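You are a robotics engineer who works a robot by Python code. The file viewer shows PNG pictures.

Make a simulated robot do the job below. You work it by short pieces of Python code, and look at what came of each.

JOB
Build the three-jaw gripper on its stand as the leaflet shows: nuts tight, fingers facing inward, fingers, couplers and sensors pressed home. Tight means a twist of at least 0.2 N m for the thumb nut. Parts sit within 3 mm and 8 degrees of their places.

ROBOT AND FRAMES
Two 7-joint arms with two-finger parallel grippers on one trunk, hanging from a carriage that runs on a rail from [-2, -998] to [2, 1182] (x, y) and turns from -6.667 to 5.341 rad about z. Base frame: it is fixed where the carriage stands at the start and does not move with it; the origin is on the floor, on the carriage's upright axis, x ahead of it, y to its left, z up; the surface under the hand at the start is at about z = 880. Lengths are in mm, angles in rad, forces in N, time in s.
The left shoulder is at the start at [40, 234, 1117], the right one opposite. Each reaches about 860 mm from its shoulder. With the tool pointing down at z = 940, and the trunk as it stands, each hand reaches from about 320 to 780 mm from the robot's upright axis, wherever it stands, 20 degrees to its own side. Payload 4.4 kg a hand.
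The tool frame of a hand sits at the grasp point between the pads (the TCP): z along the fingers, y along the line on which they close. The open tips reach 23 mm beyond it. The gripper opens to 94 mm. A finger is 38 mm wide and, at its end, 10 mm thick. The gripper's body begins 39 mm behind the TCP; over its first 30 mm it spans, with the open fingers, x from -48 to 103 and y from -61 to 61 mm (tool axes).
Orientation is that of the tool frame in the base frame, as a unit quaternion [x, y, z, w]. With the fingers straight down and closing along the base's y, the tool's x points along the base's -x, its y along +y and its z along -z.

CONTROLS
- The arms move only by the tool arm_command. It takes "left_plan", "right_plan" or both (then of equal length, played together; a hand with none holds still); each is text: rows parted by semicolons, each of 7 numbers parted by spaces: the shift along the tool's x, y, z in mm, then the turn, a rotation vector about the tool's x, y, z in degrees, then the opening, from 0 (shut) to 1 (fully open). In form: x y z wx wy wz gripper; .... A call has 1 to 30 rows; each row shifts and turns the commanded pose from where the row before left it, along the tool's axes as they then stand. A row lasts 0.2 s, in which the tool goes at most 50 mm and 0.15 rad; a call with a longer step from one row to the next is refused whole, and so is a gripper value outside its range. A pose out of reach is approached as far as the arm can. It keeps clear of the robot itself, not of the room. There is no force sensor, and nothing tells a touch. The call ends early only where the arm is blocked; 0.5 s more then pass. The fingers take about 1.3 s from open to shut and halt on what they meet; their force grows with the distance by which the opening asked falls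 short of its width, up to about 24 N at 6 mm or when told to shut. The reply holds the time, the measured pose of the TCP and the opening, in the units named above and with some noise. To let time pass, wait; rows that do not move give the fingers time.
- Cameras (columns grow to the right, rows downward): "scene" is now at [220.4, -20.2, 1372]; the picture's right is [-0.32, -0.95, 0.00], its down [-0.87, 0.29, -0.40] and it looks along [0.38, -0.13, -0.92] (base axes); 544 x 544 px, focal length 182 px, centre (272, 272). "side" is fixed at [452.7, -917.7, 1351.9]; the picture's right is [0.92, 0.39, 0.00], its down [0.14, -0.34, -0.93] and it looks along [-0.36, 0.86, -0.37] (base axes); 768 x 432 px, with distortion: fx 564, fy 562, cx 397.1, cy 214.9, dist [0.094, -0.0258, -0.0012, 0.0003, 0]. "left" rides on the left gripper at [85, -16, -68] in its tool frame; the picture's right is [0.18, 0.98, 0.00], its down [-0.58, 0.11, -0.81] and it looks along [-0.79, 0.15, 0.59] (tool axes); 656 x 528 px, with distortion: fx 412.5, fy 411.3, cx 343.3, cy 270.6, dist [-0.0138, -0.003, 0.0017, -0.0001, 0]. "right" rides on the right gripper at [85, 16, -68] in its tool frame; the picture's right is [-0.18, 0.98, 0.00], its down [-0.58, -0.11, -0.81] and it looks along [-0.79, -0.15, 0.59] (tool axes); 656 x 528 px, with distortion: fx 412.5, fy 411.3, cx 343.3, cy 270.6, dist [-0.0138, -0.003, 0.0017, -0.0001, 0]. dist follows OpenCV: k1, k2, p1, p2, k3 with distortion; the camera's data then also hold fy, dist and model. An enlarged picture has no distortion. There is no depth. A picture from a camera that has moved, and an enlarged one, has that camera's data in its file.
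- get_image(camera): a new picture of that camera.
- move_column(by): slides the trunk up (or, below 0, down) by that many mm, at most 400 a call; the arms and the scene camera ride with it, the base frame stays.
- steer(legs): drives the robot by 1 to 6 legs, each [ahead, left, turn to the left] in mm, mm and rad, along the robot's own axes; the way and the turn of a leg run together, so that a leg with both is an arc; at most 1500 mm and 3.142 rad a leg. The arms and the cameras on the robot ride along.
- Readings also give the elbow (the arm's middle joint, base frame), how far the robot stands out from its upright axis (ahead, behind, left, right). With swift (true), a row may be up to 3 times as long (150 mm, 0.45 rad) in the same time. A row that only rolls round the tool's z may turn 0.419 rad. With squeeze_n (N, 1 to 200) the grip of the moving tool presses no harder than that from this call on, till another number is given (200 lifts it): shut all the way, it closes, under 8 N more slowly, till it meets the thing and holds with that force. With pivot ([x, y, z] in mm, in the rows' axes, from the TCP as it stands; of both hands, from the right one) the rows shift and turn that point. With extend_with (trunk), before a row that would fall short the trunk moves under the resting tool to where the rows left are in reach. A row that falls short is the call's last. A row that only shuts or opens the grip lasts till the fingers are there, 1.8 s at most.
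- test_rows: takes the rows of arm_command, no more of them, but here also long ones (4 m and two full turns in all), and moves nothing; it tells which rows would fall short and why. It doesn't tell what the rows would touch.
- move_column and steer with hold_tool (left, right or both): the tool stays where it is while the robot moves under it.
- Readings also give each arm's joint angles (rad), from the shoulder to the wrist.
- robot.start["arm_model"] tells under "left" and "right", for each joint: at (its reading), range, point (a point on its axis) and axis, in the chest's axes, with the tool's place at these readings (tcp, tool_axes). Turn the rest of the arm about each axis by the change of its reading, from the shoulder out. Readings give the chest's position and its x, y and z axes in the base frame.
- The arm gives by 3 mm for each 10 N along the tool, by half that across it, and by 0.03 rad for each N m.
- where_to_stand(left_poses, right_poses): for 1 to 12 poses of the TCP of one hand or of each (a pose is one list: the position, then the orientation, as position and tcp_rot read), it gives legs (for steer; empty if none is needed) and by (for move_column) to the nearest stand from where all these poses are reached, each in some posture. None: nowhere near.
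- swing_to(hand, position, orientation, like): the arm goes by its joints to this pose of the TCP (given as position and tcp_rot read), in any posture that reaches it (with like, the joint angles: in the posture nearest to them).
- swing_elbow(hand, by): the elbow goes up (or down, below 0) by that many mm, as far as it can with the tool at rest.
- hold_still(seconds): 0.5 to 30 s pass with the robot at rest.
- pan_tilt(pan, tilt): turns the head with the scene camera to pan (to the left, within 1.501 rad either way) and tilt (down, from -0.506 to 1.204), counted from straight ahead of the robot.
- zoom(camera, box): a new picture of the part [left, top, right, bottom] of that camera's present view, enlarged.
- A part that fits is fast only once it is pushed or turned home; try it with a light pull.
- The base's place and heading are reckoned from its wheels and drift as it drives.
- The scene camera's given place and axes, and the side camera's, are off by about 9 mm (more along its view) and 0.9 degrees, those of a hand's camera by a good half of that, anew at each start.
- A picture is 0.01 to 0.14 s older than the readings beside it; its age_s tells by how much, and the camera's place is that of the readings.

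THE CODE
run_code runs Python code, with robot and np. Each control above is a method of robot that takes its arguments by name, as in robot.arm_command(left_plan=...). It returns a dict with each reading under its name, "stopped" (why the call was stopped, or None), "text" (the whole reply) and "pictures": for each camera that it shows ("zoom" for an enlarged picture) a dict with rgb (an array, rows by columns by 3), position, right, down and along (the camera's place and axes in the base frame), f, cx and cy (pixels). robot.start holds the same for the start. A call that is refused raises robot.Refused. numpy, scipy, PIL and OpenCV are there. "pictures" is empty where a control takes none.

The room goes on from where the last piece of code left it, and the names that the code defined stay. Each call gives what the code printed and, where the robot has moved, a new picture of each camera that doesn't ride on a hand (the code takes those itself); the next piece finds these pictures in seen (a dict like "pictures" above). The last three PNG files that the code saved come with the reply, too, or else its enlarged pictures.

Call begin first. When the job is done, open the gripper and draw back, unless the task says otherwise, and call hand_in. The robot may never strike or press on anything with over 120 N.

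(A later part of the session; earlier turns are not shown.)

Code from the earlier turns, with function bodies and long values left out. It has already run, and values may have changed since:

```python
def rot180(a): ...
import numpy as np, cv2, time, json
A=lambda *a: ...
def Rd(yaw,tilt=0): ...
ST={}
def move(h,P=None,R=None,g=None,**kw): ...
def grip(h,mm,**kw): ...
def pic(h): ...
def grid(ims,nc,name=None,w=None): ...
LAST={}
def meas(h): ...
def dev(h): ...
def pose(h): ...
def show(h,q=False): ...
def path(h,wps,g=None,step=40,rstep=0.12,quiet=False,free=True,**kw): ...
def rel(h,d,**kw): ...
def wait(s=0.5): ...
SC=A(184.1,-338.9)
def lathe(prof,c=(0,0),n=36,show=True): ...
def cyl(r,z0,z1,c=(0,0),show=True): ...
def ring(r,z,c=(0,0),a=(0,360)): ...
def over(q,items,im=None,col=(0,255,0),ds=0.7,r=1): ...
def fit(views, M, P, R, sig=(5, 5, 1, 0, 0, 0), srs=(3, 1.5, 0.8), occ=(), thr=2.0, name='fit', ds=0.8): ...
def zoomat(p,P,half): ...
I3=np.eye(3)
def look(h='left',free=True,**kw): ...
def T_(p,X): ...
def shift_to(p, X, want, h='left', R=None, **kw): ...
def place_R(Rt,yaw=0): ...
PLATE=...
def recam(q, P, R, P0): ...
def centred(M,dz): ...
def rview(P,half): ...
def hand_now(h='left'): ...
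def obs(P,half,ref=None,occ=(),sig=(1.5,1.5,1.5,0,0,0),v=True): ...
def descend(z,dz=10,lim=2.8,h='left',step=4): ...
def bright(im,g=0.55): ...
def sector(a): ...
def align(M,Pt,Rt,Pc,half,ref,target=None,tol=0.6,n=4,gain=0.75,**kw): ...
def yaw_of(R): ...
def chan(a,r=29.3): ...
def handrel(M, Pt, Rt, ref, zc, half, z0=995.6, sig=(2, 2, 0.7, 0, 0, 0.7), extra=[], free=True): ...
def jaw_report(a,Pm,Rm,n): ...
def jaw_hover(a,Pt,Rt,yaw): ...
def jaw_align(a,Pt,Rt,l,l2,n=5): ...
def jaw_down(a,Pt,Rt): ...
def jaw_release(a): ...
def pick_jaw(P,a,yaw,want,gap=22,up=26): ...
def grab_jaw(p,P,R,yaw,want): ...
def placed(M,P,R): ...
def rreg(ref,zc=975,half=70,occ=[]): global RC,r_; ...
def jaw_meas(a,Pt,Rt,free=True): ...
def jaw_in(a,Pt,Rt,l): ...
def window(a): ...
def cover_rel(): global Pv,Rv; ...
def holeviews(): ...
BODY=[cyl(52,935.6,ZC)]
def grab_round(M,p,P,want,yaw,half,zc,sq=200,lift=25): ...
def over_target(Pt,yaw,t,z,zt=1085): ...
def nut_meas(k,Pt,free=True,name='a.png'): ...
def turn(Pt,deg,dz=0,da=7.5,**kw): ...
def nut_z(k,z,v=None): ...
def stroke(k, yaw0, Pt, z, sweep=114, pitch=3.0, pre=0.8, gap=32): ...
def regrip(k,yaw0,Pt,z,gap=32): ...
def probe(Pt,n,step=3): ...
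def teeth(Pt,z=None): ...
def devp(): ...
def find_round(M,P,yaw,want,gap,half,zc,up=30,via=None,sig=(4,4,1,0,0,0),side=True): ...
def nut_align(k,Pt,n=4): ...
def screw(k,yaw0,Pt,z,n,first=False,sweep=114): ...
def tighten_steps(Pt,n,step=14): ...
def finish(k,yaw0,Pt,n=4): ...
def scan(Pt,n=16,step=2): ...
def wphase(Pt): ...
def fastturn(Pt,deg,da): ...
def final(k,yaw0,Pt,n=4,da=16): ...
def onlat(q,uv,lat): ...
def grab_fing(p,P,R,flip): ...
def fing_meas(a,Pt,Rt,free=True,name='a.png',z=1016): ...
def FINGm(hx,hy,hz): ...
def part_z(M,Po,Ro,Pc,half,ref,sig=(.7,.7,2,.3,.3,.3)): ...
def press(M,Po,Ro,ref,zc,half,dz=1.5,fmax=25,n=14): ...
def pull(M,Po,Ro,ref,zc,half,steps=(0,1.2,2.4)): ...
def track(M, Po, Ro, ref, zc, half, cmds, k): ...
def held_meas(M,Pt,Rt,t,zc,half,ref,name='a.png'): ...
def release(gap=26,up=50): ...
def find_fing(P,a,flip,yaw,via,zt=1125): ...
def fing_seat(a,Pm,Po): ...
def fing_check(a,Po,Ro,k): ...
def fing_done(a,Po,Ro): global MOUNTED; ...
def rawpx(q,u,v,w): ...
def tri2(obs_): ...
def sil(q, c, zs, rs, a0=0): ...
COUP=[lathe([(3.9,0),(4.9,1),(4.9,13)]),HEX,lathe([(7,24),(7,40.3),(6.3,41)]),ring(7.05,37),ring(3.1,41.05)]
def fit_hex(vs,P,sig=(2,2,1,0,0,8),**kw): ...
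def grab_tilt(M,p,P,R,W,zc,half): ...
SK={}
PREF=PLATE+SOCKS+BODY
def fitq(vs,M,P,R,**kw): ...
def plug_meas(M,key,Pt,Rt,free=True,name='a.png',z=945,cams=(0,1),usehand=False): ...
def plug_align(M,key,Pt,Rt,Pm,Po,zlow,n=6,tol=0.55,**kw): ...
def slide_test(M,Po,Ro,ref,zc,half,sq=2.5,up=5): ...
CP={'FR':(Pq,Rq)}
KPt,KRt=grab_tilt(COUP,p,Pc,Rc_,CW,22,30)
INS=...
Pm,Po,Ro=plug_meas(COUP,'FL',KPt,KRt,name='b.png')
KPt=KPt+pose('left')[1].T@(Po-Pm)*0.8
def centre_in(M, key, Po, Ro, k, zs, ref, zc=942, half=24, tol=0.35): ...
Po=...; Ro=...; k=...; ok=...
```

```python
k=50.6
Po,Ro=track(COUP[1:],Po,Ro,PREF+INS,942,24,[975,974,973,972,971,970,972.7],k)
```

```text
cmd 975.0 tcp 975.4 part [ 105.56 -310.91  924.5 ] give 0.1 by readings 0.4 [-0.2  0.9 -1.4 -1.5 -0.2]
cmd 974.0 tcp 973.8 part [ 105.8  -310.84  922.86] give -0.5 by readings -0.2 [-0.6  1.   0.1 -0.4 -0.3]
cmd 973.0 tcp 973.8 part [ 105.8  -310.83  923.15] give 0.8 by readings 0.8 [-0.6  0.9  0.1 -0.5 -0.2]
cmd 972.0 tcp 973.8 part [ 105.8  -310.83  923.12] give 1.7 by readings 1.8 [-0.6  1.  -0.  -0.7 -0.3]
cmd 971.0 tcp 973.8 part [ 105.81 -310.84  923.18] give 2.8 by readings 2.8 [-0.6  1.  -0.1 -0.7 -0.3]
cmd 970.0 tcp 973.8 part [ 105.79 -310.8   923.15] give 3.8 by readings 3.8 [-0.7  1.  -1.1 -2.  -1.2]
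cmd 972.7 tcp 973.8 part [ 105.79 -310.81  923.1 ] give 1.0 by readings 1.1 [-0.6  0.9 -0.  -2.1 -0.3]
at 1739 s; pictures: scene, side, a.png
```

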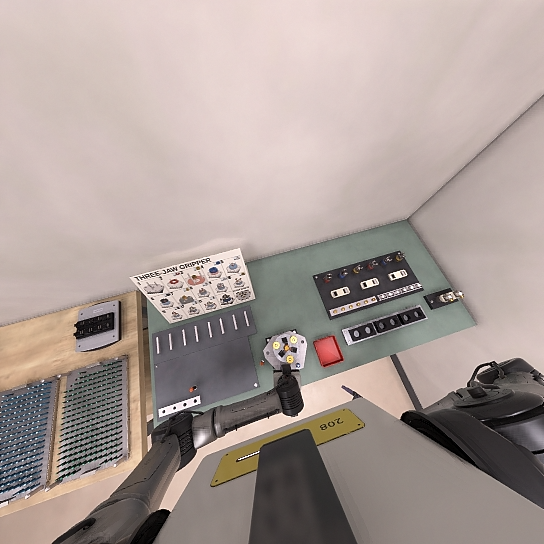

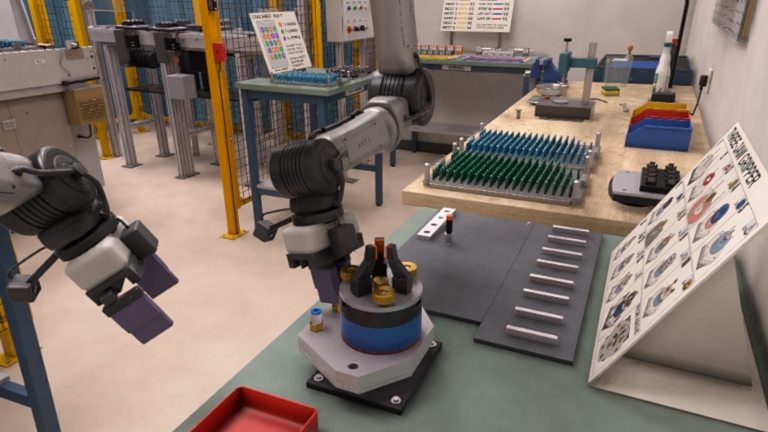

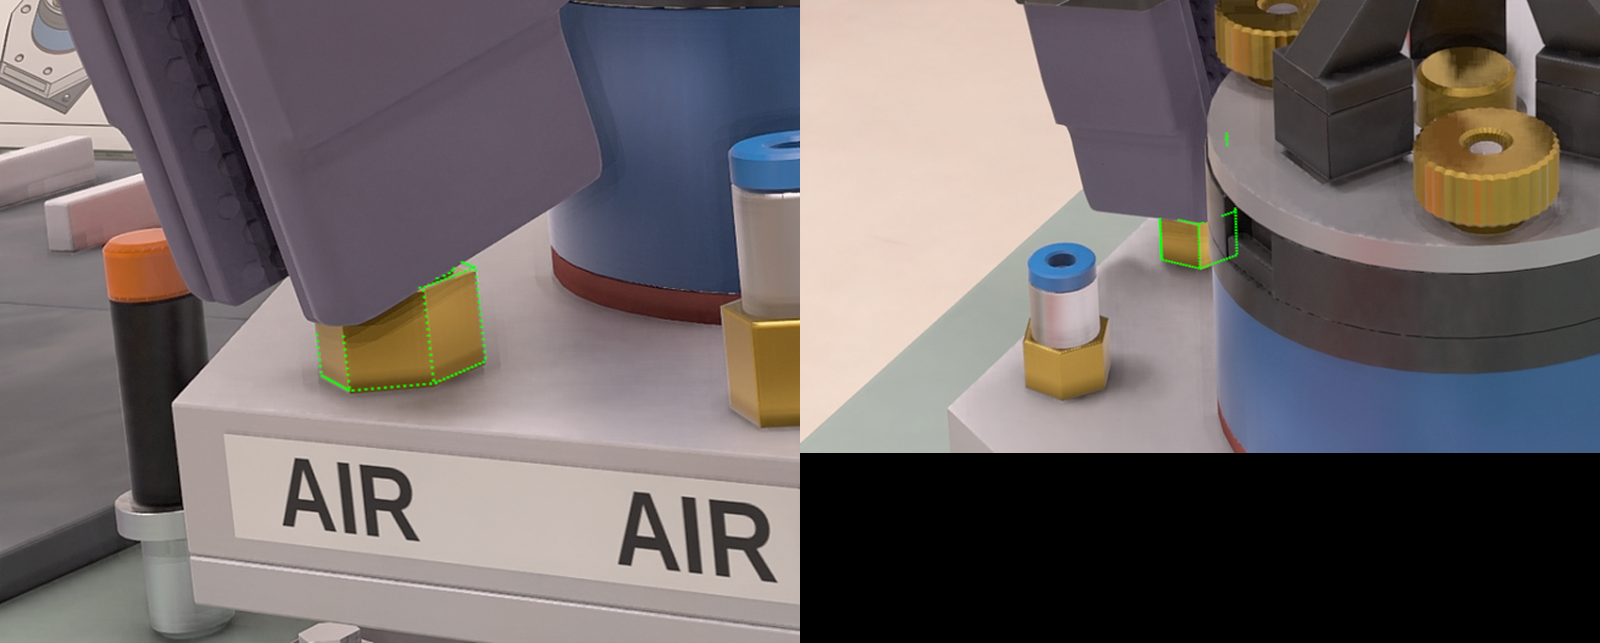

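```python
def nudge_test(M,Po,Ro,ref,zc,half,gap,off=1.8,sq=1.5):
    grip('left',gap,squeeze_n=200); wait(0.6); P0,R0_=pose('left'); P0=P0+A(0,0,1.5); out=[]
    for s in(0,1,-1):
        move('left',P0+s*off*R0_[:,1],step=2,free=False,quiet=True)
        if s: grip('left',0,squeeze_n=sq); wait(1.5)
        else: wait(0.5)
        LAST['left']=(ST['time'],pic('left'))
        P,R,O2=part_z(M,Po,Ro,(*Po[:2],zc),half,ref,sig=(1,1,.5,1.5,1.5,1)); out.append(P+R@A(0,0,20))
        print('side',s,'gap',ST['left_finger_gap'],'point 20 up',out[-1],'axis',(R[:2,2]*1000).round(0),dev('left').round(1))
        if s: ims=[bright(over(o,[(M,P,R)],r=.5),.7) for o in O2]; grip('left',gap); wait(0.8)
    move('left',P0,step=2,free=False,quiet=True); grid(ims,2,'a.png',w=800)
    print('rock %.2f'%((out[1]-out[2])@R0_[:,1])); return abs((out[1]-out[2])@R0_[:,1])
rk=nudge_test(COUP[1:],Po,Ro,PREF+INS,942,24,24)
```

```text
gap 23.9
side 0 gap 23.9 point 20 up [ 105.82 -310.78  942.91] axis [0. 2.] [-0.3  0.5  1.2 -5.5 -2.2 -0.8]
gap 13.5
side 1 gap 13.5 point 20 up [ 105.82 -310.75  942.88] axis [0. 2.] [-0.1 -0.5  1.3 -8.6 -1.9  0. ]
gap 24.3
gap 13.9
side -1 gap 13.9 point 20 up [ 105.79 -310.71  942.85] axis [-3.  4.] [ 0.2  2.1  0.4 -2.  -2.3  1. ]
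gap 23.9
rock -0.03
at 1758 s; pictures: scene, side, a.png
```

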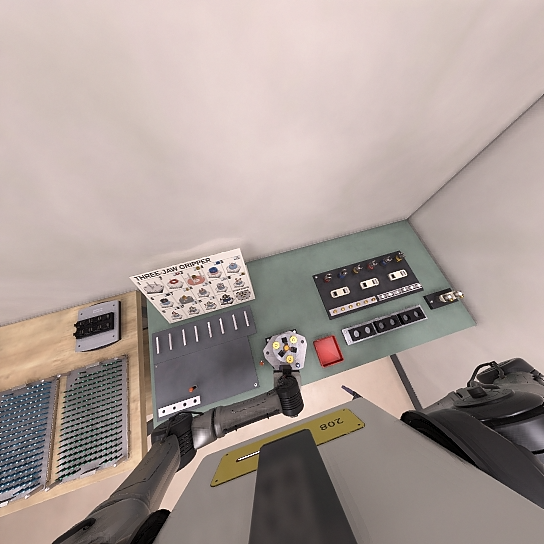

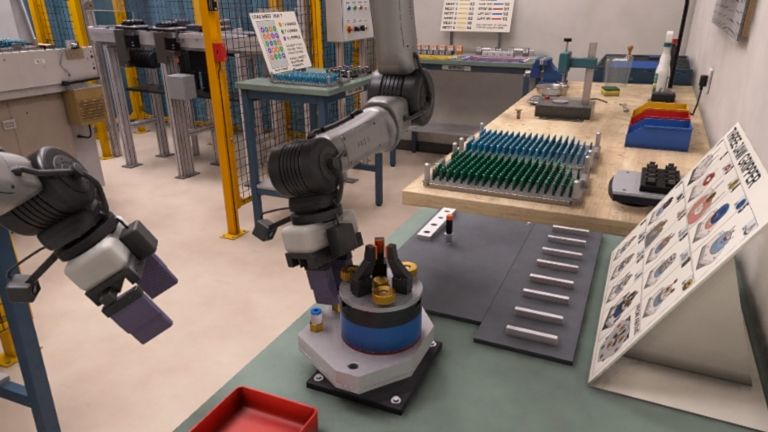

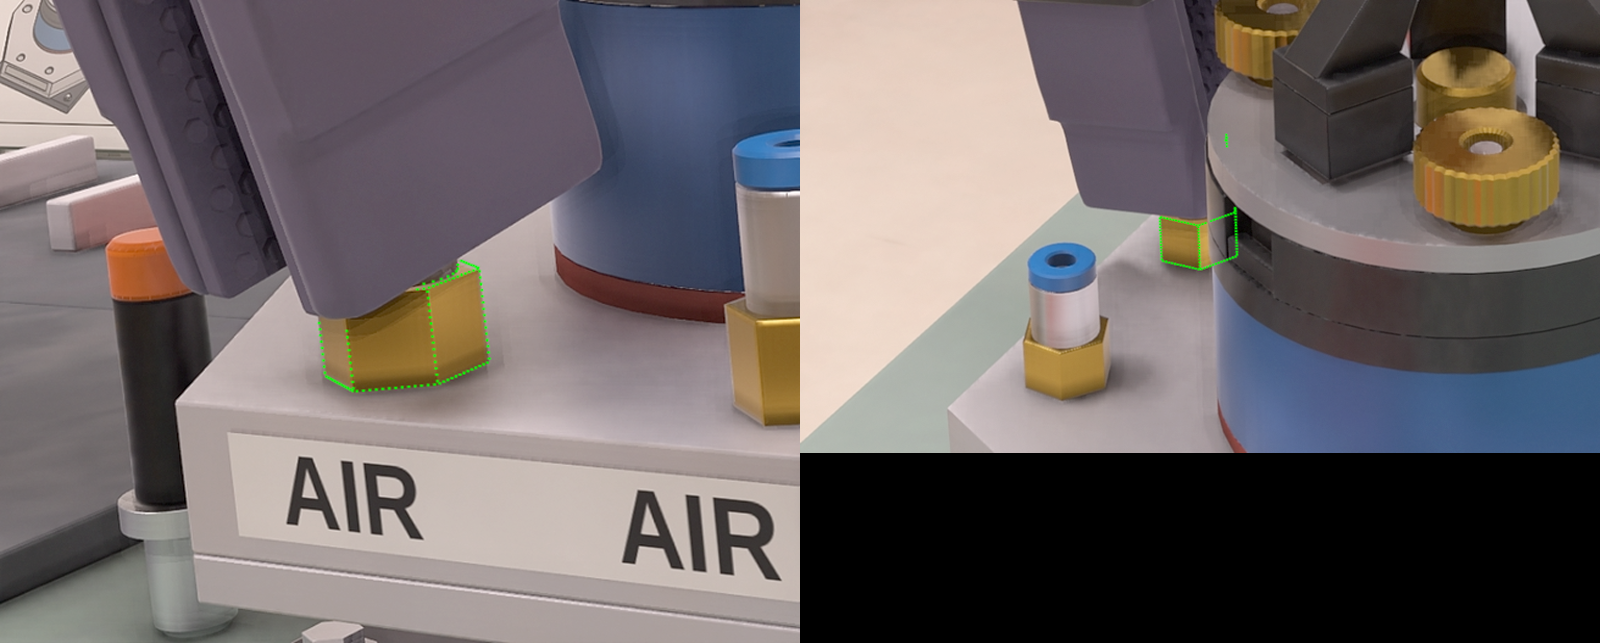

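```python
grip('left',28,squeeze_n=200); wait(0.6); assert ST['left_finger_gap']>24
P=pose('left')[0]
path('left',[(P+A(-3,0,32),None,8)],free=False)
path('left',[((80,-338,1015),Rd(-8,-15),8)],g=60/94); p=look(); q=zoomat(p,A(106,-338,945),50)
O2=obs((106,-338,945),40,PREF,[(COUP,Po,Ro)],v=False)
S0=A(*SC,936); Ps,Rs=fit([p,q],centred(PREF,936),S0,I3,sig=(2,2,.7,0,0,.7),srs=(2,1.2,.7),name='reg',thr=1); qc=recam(q,Ps,Rs,S0)
CP['FL']=(Po,Ro)
for kk in CP:
    for vs in(O2,[qc]): Pq,Rq=fit(vs,COUP[1:],*CP[kk],sig=(1,1,.5,.3,.3,3),srs=(1.5,1,.6),occ=[(BODY,A(*SC,0),I3)],name=kk)
    CP[kk]=fit(O2+[qc],COUP[1:],*CP[kk],sig=(1,1,1,1,1,3),srs=(1.5,1,.6),occ=[(BODY,A(*SC,0),I3)],name=kk+' all')
INS=sum([placed(COUP[1:],*CP[kk]) for kk in CP],[])
print('socket line',np.degrees(np.arctan2(*(SK['L']-SK['R'])[::-1]))-90)
grid([bright(over(o,[(INS+PLATE,(*SC,0),I3)],r=.5),.8) for o in [qc]+O2],3,'b.png',w=620)
```

```text
gap 27.7
l [  97.77 -310.02 1006.2 ] yaw -14.9 dev [-0.2  1.7 -0.3 -1.2 -2.3 -7.5] gap 27.7  
l [  80. -338. 1015.] yaw -8.0 dev [ 0.4  0.7  0.  -3.   0.6 -6.1] gap 59.9  
reg [ 182.16 -339.44  936.02] rot [ 0.    0.   -0.03] n 1365 med 0.22
FR [ 105.41 -367.19  922.97] rot [-0.11  0.04 52.78] n 546 med 0.08
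FR [ 107.25 -366.78  923.33] rot [-0.07  0.12 52.23] n 278 med 0.10
FR all [ 105.47 -367.11  923.01] rot [-0.08 -0.09 52.65] n 687 med 0.12
FL [ 105.6  -311.2   922.97] rot [-0.33  0.16 60.34] n 444 med 0.11
FL [ 107.24 -311.    923.49] rot [-0.27  0.23 60.41] n 287 med 0.11
FL all [ 105.64 -311.16  923.  ] rot [-0.21  0.01 60.38] n 632 med 0.14
socket line -0.23408160042464488
at 1763 s; pictures: scene, side, b.png
```

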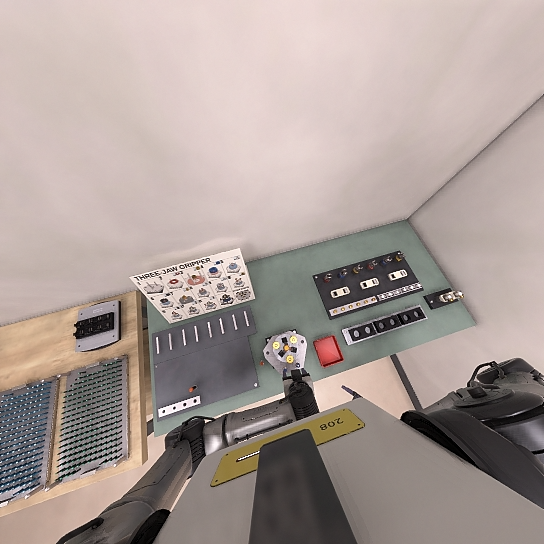

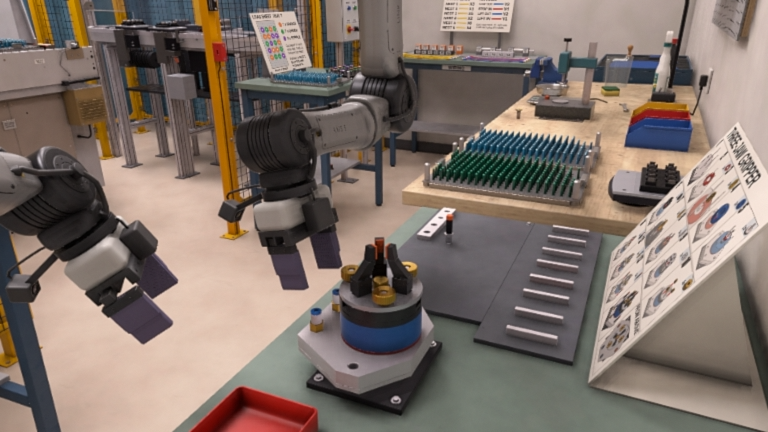

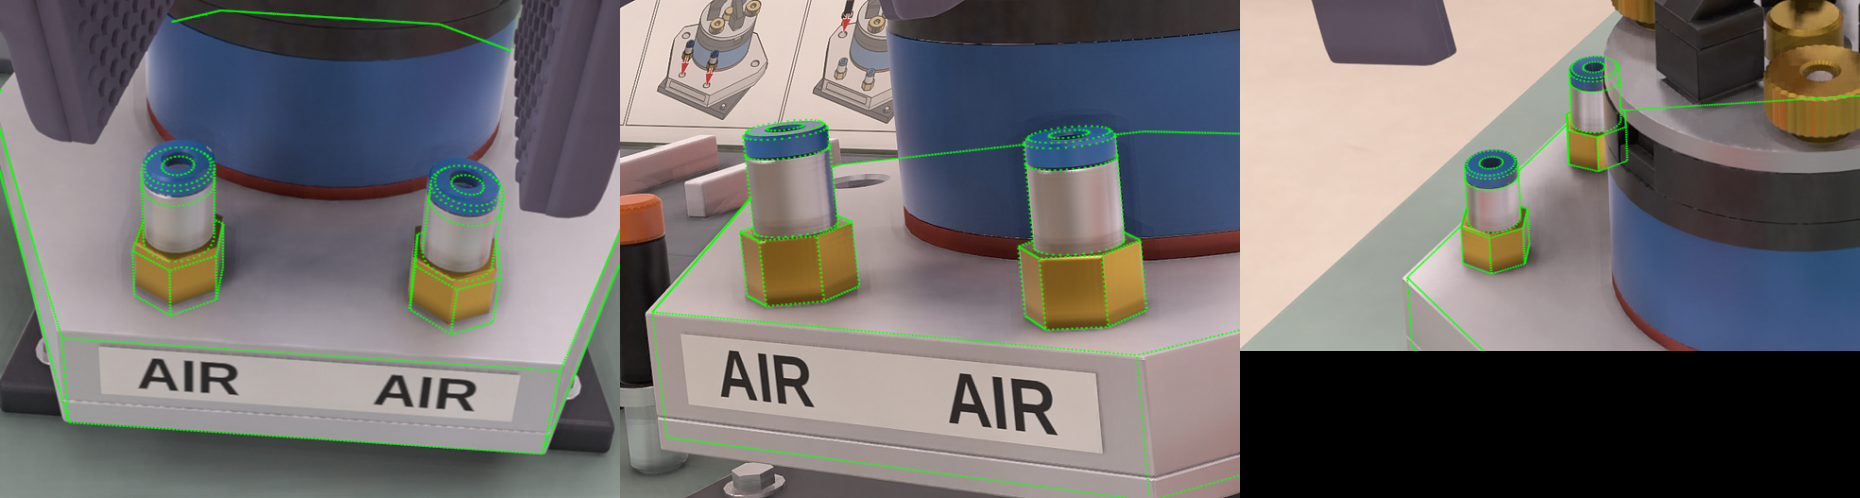

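```python
V_=np.unique(np.vstack([m.a for m in PLATE]).round(1),axis=0); print(V_[V_[:,2]>935]+A(*SC,0))
path('left',[((60,-320,1070),None),((100,-215,1070),Rd(-45,-15)),((140,-212,1010),Rd(-55,-15),15)],g=30/94,step=25); show('left',True)
p=look(); c=A(147,-235,912); q=zoomat(p,c,50); ro=rview(c,45); ro['hand']=p['hand']
grid([rot180(q['rgb']),rot180(ro['rgb'])],2,'a.png',w=800)
```

```text
[[  89.3 -292.2  935.6]
 [ 169.8 -432.7  935.6]
 [ 198.6 -245.1  935.6]
 [ 241.7 -379.1  935.6]]
l [ 140. -212. 1010.] yaw -55.0 dev [-0.2  0.3 -1.3 -5.6  4.5 -3.5] gap 30.1  
l [ 140. -212. 1010.] yaw -55.0 dev [-0.2  0.3 -1.3 -5.6  4.5 -3.5] gap 30.1 [ 0.36  0.6  -1.76  2.1   0.07 -1.26  0.77]
at 1766 s; pictures: scene, side, a.png
```

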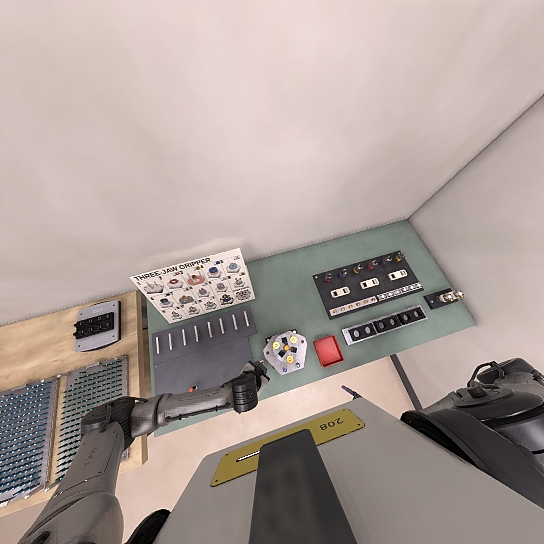

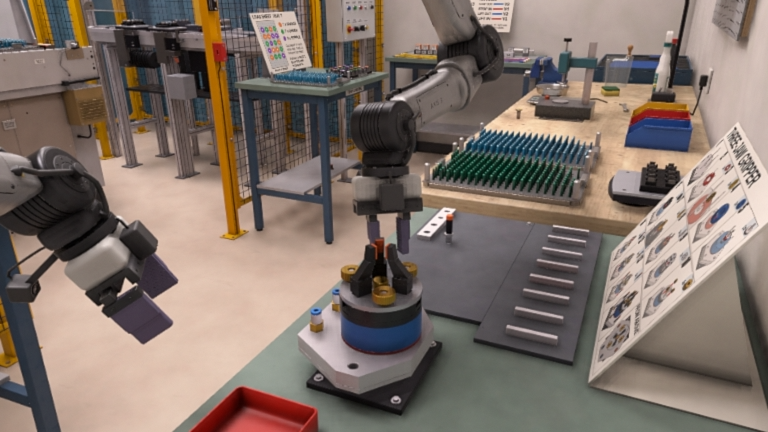

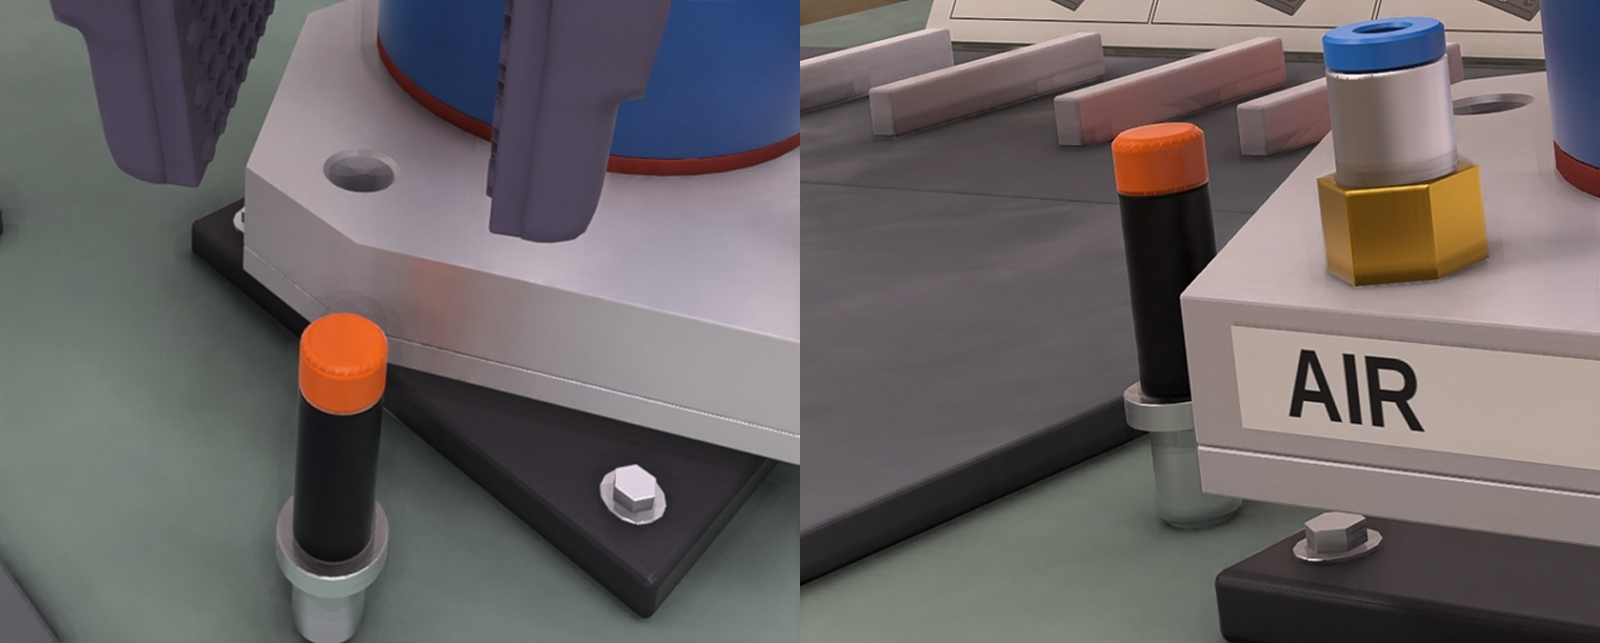

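```python
St=tri2([(q,rawpx(q,343,342,800)),(ro,rawpx(ro,358,131,800))]); print(St)
c=A(St[0],St[1],912)
Vall=np.unique(np.vstack([m.a for m in PLATE]+[m.b for m in PLATE]).round(1),axis=0); print(Vall[Vall[:,2]>935][:,:2]+SC)
q=zoomat(p,c,42)
grid([bright(sil(o,c,(872,946),16),.8) for o in(q,ro)],2,'a.png',w=448)
print([np.degrees(np.arcsin((o['position']-c)[2]/np.linalg.norm(o['position']-c))) for o in(q,ro)])
```

```text
[ 152.31 -226.1   937.77]
[[  89.3 -385.6]
 [  89.3 -292.2]
 [ 169.8 -432.7]
 [ 169.8 -245.1]
 [ 198.6 -432.7]
 [ 198.6 -245.1]
 [ 241.7 -379.1]
 [ 241.7 -299.1]]
[np.float64(47.80634327254451), np.float64(14.013601383430425)]
at 1766 s; pictures: a.png
```

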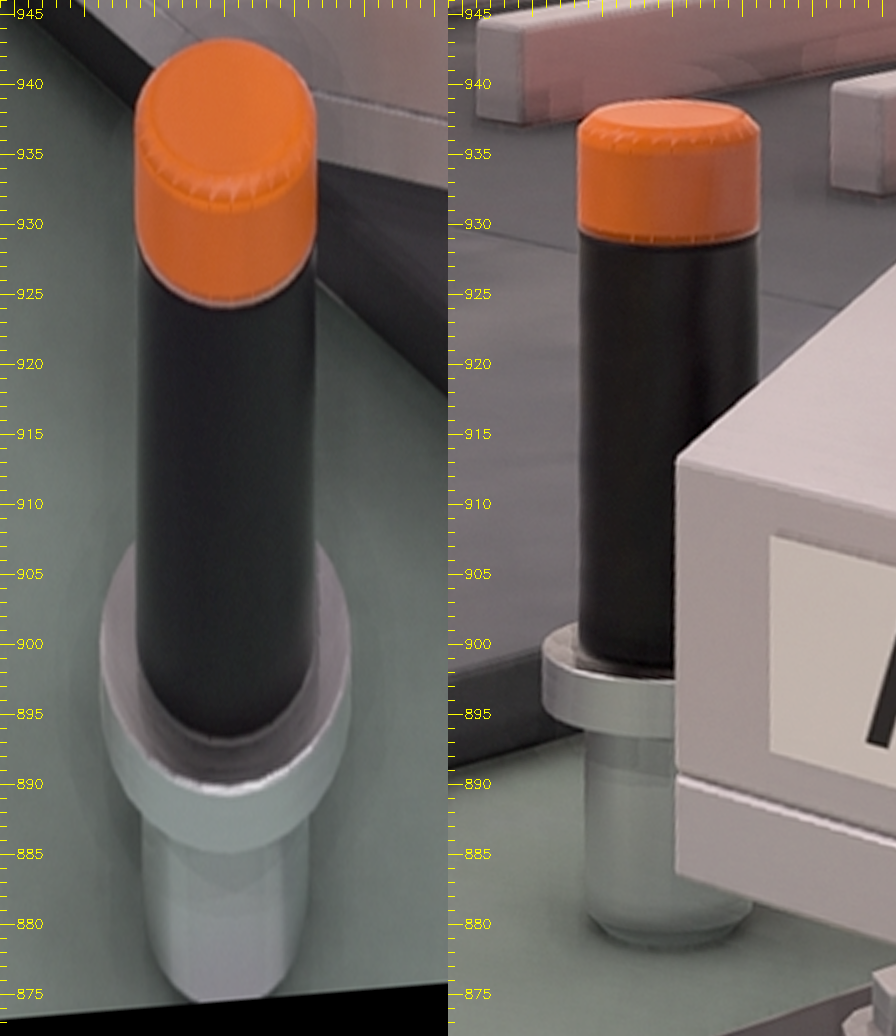

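```python
SENS=[lathe([(4.7,0),(5.95,1.3),(5.95,16)]),cyl(9,16,20),lathe([(6.5,20),(6.5,56.8),(5.3,58)]),ring(6.55,50)]
Ps_,_=fit([q,ro],SENS,A(St[0],St[1],879.8),I3,sig=(2,2,1,0,0,0),srs=(2,1,.6),occ=[(PLATE,A(*SC,0),I3)])
RT3=Rd(-60,-15); SW=A(-5,-0.4,23)+RT3.T@A(0,0,-38); print(SW)
shift_to(p,Ps_,SW+RT3.T@A(0,0,-30),R=RT3,step=10,g=28/94); p=look(); q=zoomat(p,Ps_+A(0,0,30),38); ro=rview(Ps_+A(0,0,30),38); ro['hand']=p['hand']
Ps_,_=fit([q],SENS,Ps_,I3,sig=(2,2,.5,0,0,0),srs=(2,1,.6)); print(RT3@(T_(p,Ps_)-SW))
ims=[bright(over(o,[(SENS,Ps_,I3)],r=.6),.7) for o in(q,ro)]
assert np.linalg.norm((RT3@(T_(p,Ps_)-SW))[:2])<4
shift_to(p,Ps_,SW+RT3.T@A(0,0,-2),step=5); p=look(); q=zoomat(p,Ps_+A(0,0,30),38); ro=rview(Ps_+A(0,0,30),38); ro['hand']=p['hand']
Ps_,_=fit([q],SENS,Ps_,I3,sig=(2,2,.5,0,0,0),srs=(2,1,.6)); print(RT3@(T_(p,Ps_)-SW))
grid(ims+[bright(over(o,[(SENS,Ps_,I3)],r=.6),.7) for o in(q,ro)],2,'a.png',w=750)
```

```text
fit [ 152.09 -226.05  879.99] rot [0. 0. 0.] n 436 med 0.13
[ 4.84 -0.4  59.71]
l [ 147.33 -216.07  969.01] yaw -60.0 dev [-1.2  0.9 -1.1 -5.9 -3.5 -1.1] gap 28.0  
fit [ 152.34 -226.56  880.03] rot [0. 0. 0.] n 280 med 0.08
[  0.24  -0.99 -29.49]
l [ 147.16 -216.79  941.  ] yaw -60.0 dev [ 0.4  1.8 -1.4 -3.9 -1.5 -0.4] gap 28.0  
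fit [ 152.51 -226.19  879.98] rot [0. 0. 0.] n 294 med 0.08
[-0.38  0.2  -1.89]
at 1771 s; pictures: scene, side, a.png
```

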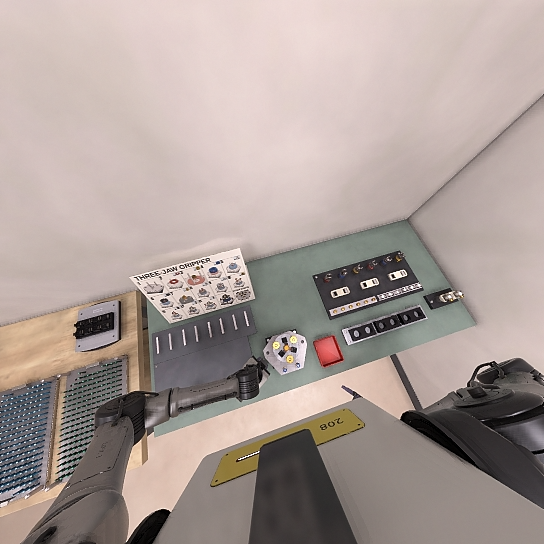

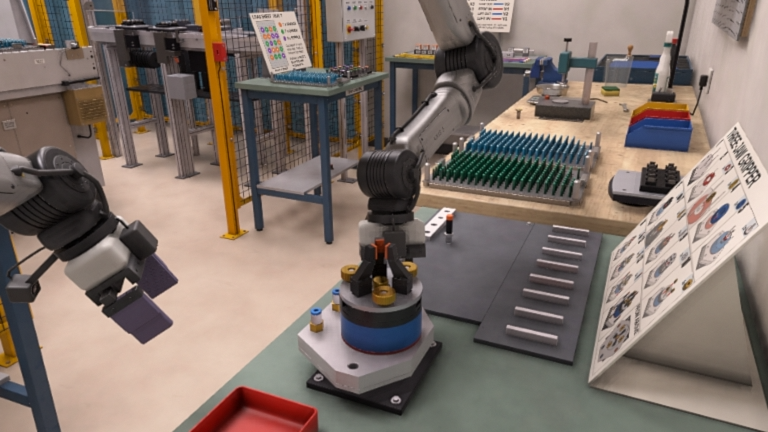

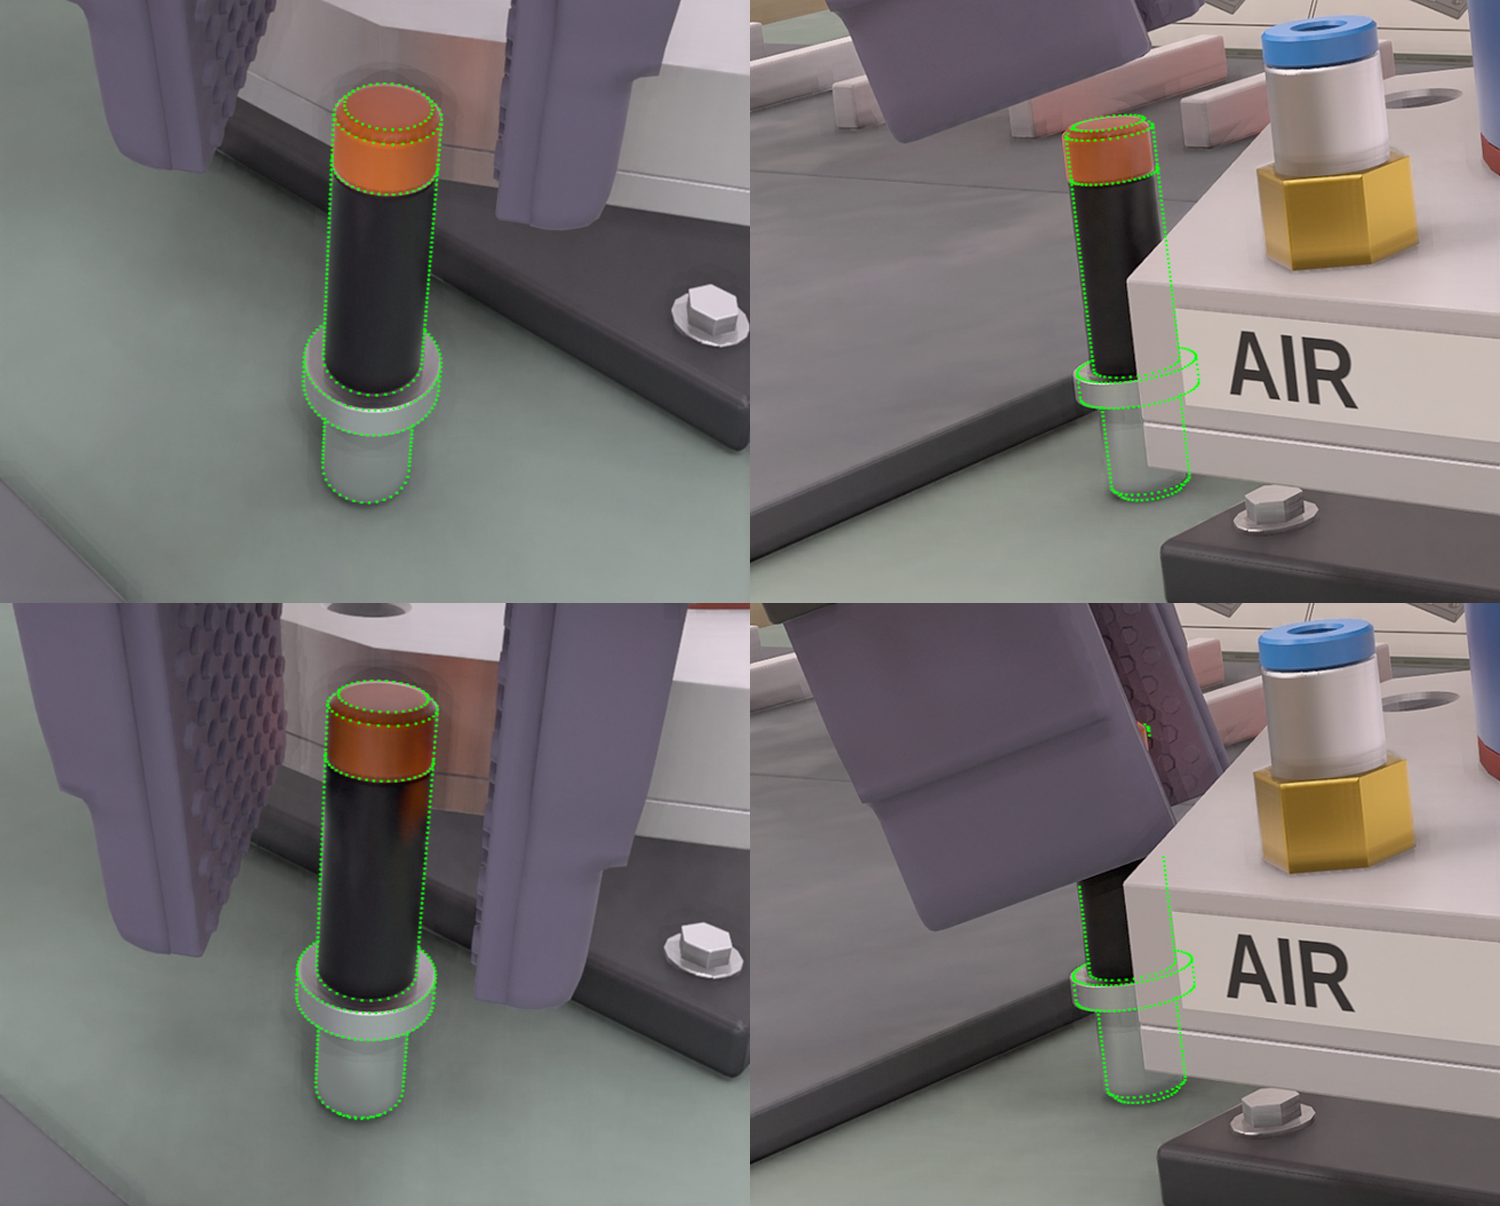

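```python
SPt,SRt=grab_tilt(SENS,p,Ps_,I3,SW,30,38)
Rg=Rd(-90,-15); t=SK['L']; Pg=A(*t,943)-Rg@SPt; P=pose('left')[0]
path('left',[((P[0]-2,P[1]+3,1010),None,15),((Pg[0],Pg[1]+10,1012),Rg,12),((Pg[0],Pg[1],1012),None,8)],quiet=True); look()
move('left',Pg,Rg,step=6); look(); show('left',True)
Pm,Po,Ro=plug_meas(SENS,'L',SPt,SRt,cams=(0,),usehand=True,name='b.png',z=948)
```

```text
l [ 147.08 -216.39  938.88] yaw -60.1 dev [-0.4  0.2 -0.3 -2.7  0.3 -0.2] gap 28.0  
fit [ 152.73 -226.65  879.96] rot [0.   0.   0.01] n 296 med 0.07
[ 0.51 -0.14 -0.29]
gap 11.9
l [ 146.92 -216.57  964.04] yaw -60.0 dev [ 0.1 -0.8 -0.1 -1.5  1.  -0.5] gap 11.9  
fit [ 152.95 -227.2   905.31] rot [ 0.2  -0.39  0.01] n 152 med 0.07
in tool [ 4.55 -0.02 60.08] [ 4.49 -0.1  60.08] axis [-0.01 -0.    1.  ]
l [ 184.52 -250.04 1002.2 ] yaw -90.0 dev [-0.2  1.1 -0.2 -0.6  4.2 -0.6] gap 11.9  
l [ 184.49 -249.76 1002.22] yaw -90.0 dev [-0.   0.2  0.   0.   2.9 -0.8] gap 11.9 [ 0.65  0.47 -1.91  1.97  0.42 -1.09  0.24] 
hand offset [-0.76  0.2 ] z 942.4  outside [-0.82  0.23] z 942.3 axis [-0.   -0.01] 289 0.08
at 1780 s; pictures: scene, side, a.png, b.png
```

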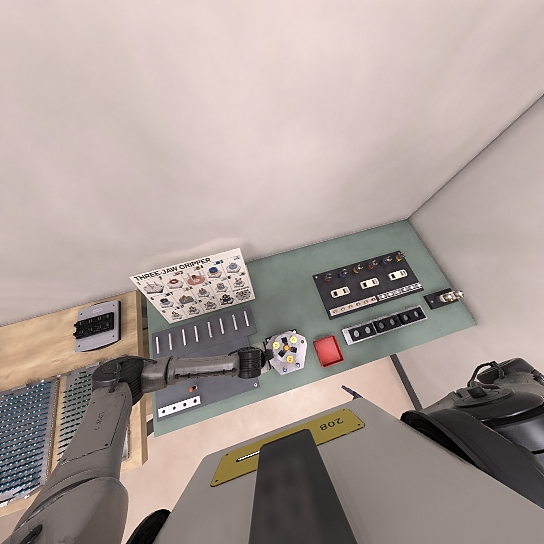

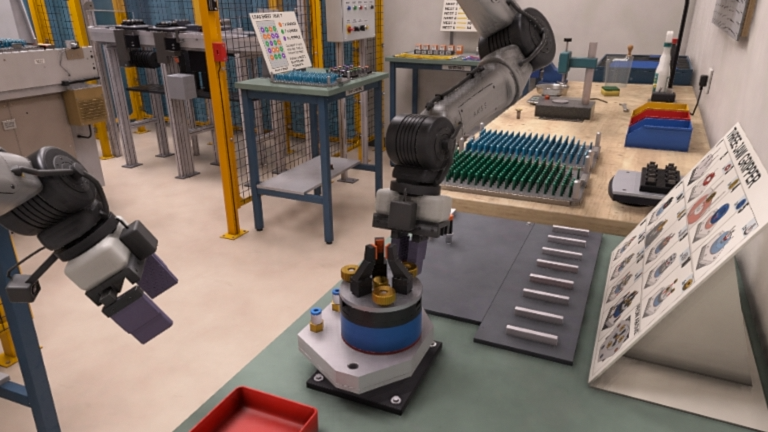

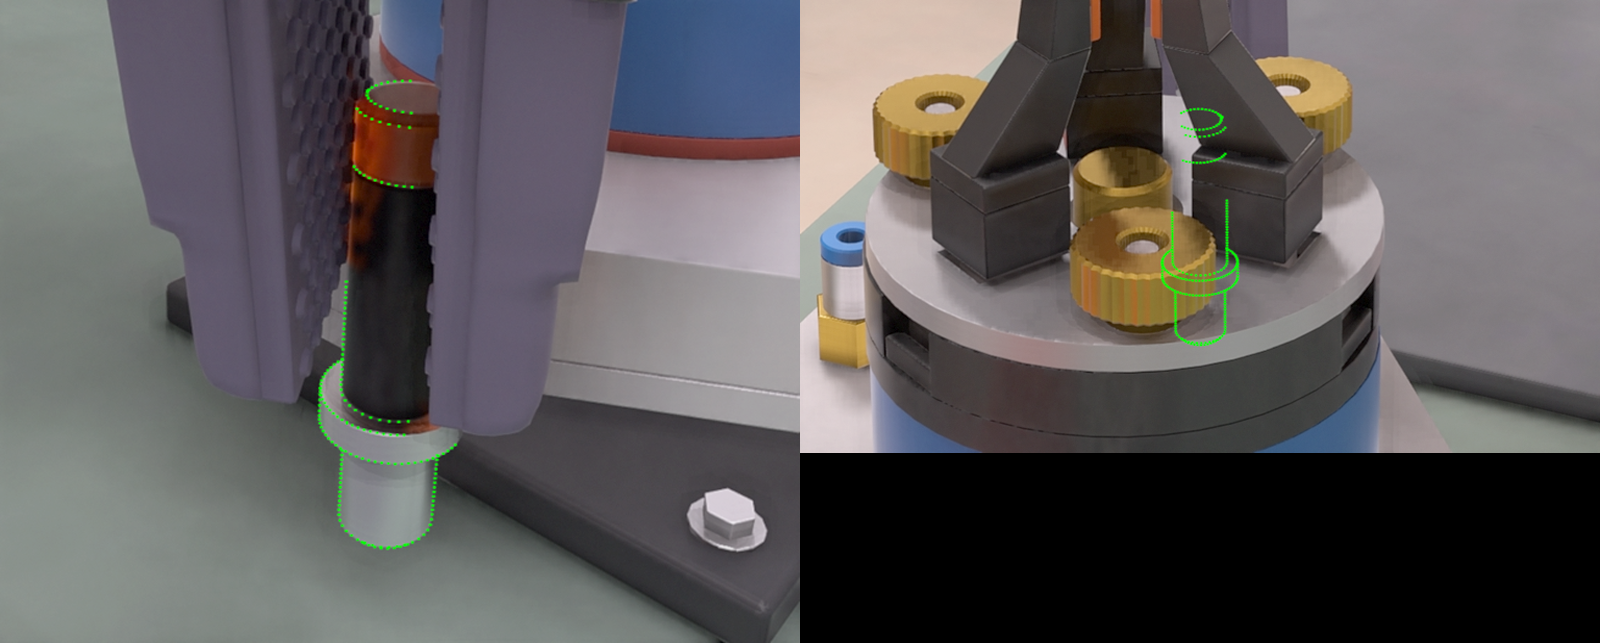

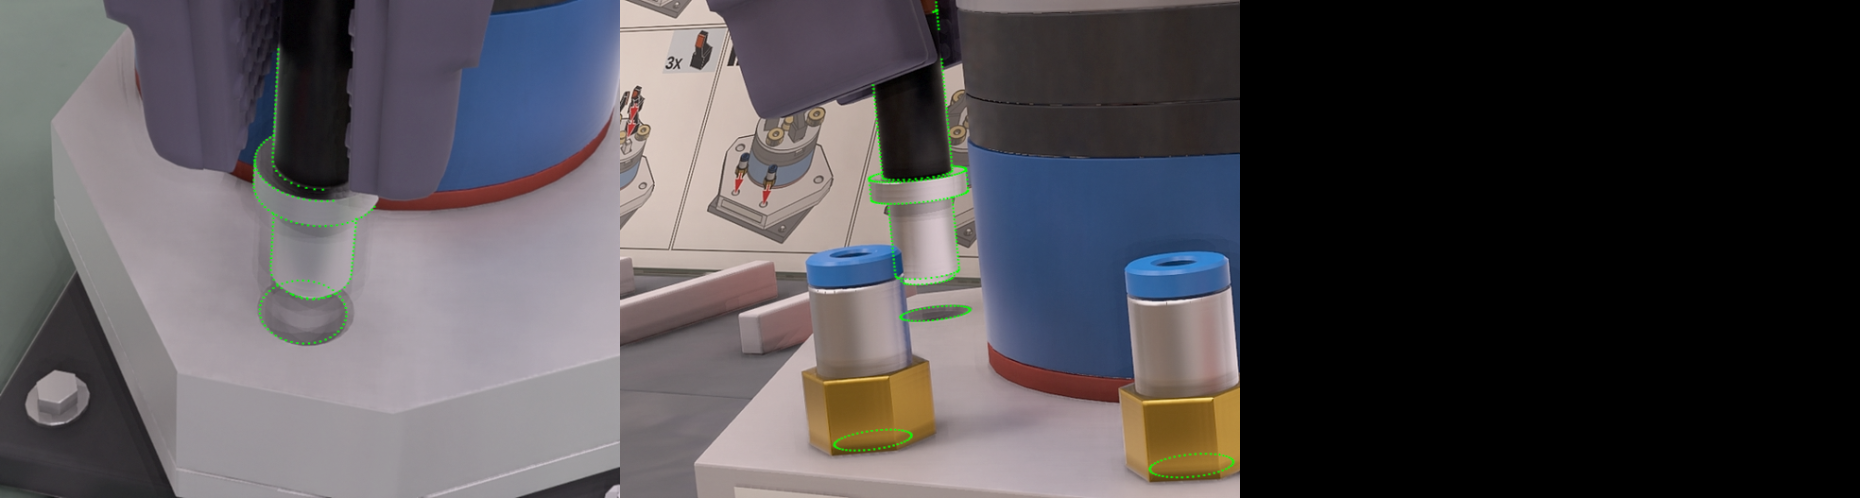

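```python
def refit_sock(key,M,Pt,Rt,cams,r=7.15):
    t=SK[key]; ref=PREF+INS
    Pm,Rm,qc,q=handrel(M,Pt,Rt,ref,(*t,945),36,z0=936)
    O2=obs((*t,948),26,ref,[(M,Pm,Rm)],v=False); vs=[qc]+[O2[i] for i in cams]; occ=[(M,Pm,Rm),(INS+BODY,A(*SC,0),I3)]
    for o in vs: fit([o],[ring(r,0)],A(*t,935.6),I3,sig=(1,1,0,0,0,0),srs=(1,.6),occ=occ,name=o['cam'],ds=.3,thr=1)
    P,_=fit(vs,[ring(r,0)],A(*t,935.6),I3,sig=(1,1,0,0,0,0),srs=(1,.6),occ=occ,ds=.3,thr=1)
    grid([bright(over(o,[([ring(r,0)],P,I3)],r=.4),.9) for o in vs],3,'c.png',w=620); return P[:2]
tn=refit_sock('L',SENS,SPt,SRt,(0,)); print(tn-SK['L'])
if np.linalg.norm(tn-SK['L'])<1: SK['L']=tn
Pm,Po,Ro=plug_meas(SENS,'L',SPt,SRt,cams=(0,),usehand=True,name='b.png',z=948)
ok,Po,Ro=plug_align(SENS,'L',SPt,SRt,Pm,Po,938.3,n=4,cams=(0,),usehand=True,z=948); print(ok)
```

```text
left [ 184.12 -261.52  935.6 ] rot [0. 0. 0.] n 104 med 0.11
right [ 184.53 -260.95  935.6 ] rot [0. 0. 0.] n 101 med 0.03
fit [ 184.19 -261.44  935.6 ] rot [0. 0. 0.] n 206 med 0.12
[-0.22 -0.18]
hand offset [-0.53  0.44] z 942.5  outside [-0.59  0.47] z 942.3 axis [-0.   -0.01] 290 0.07
hand offset [-0.26  0.06] z 939.2  outside [-0.4   0.45] z 939.4 axis [-0.   -0.01] 280 0.06
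True
at 1782 s; pictures: scene, side, c.png, b.png
```

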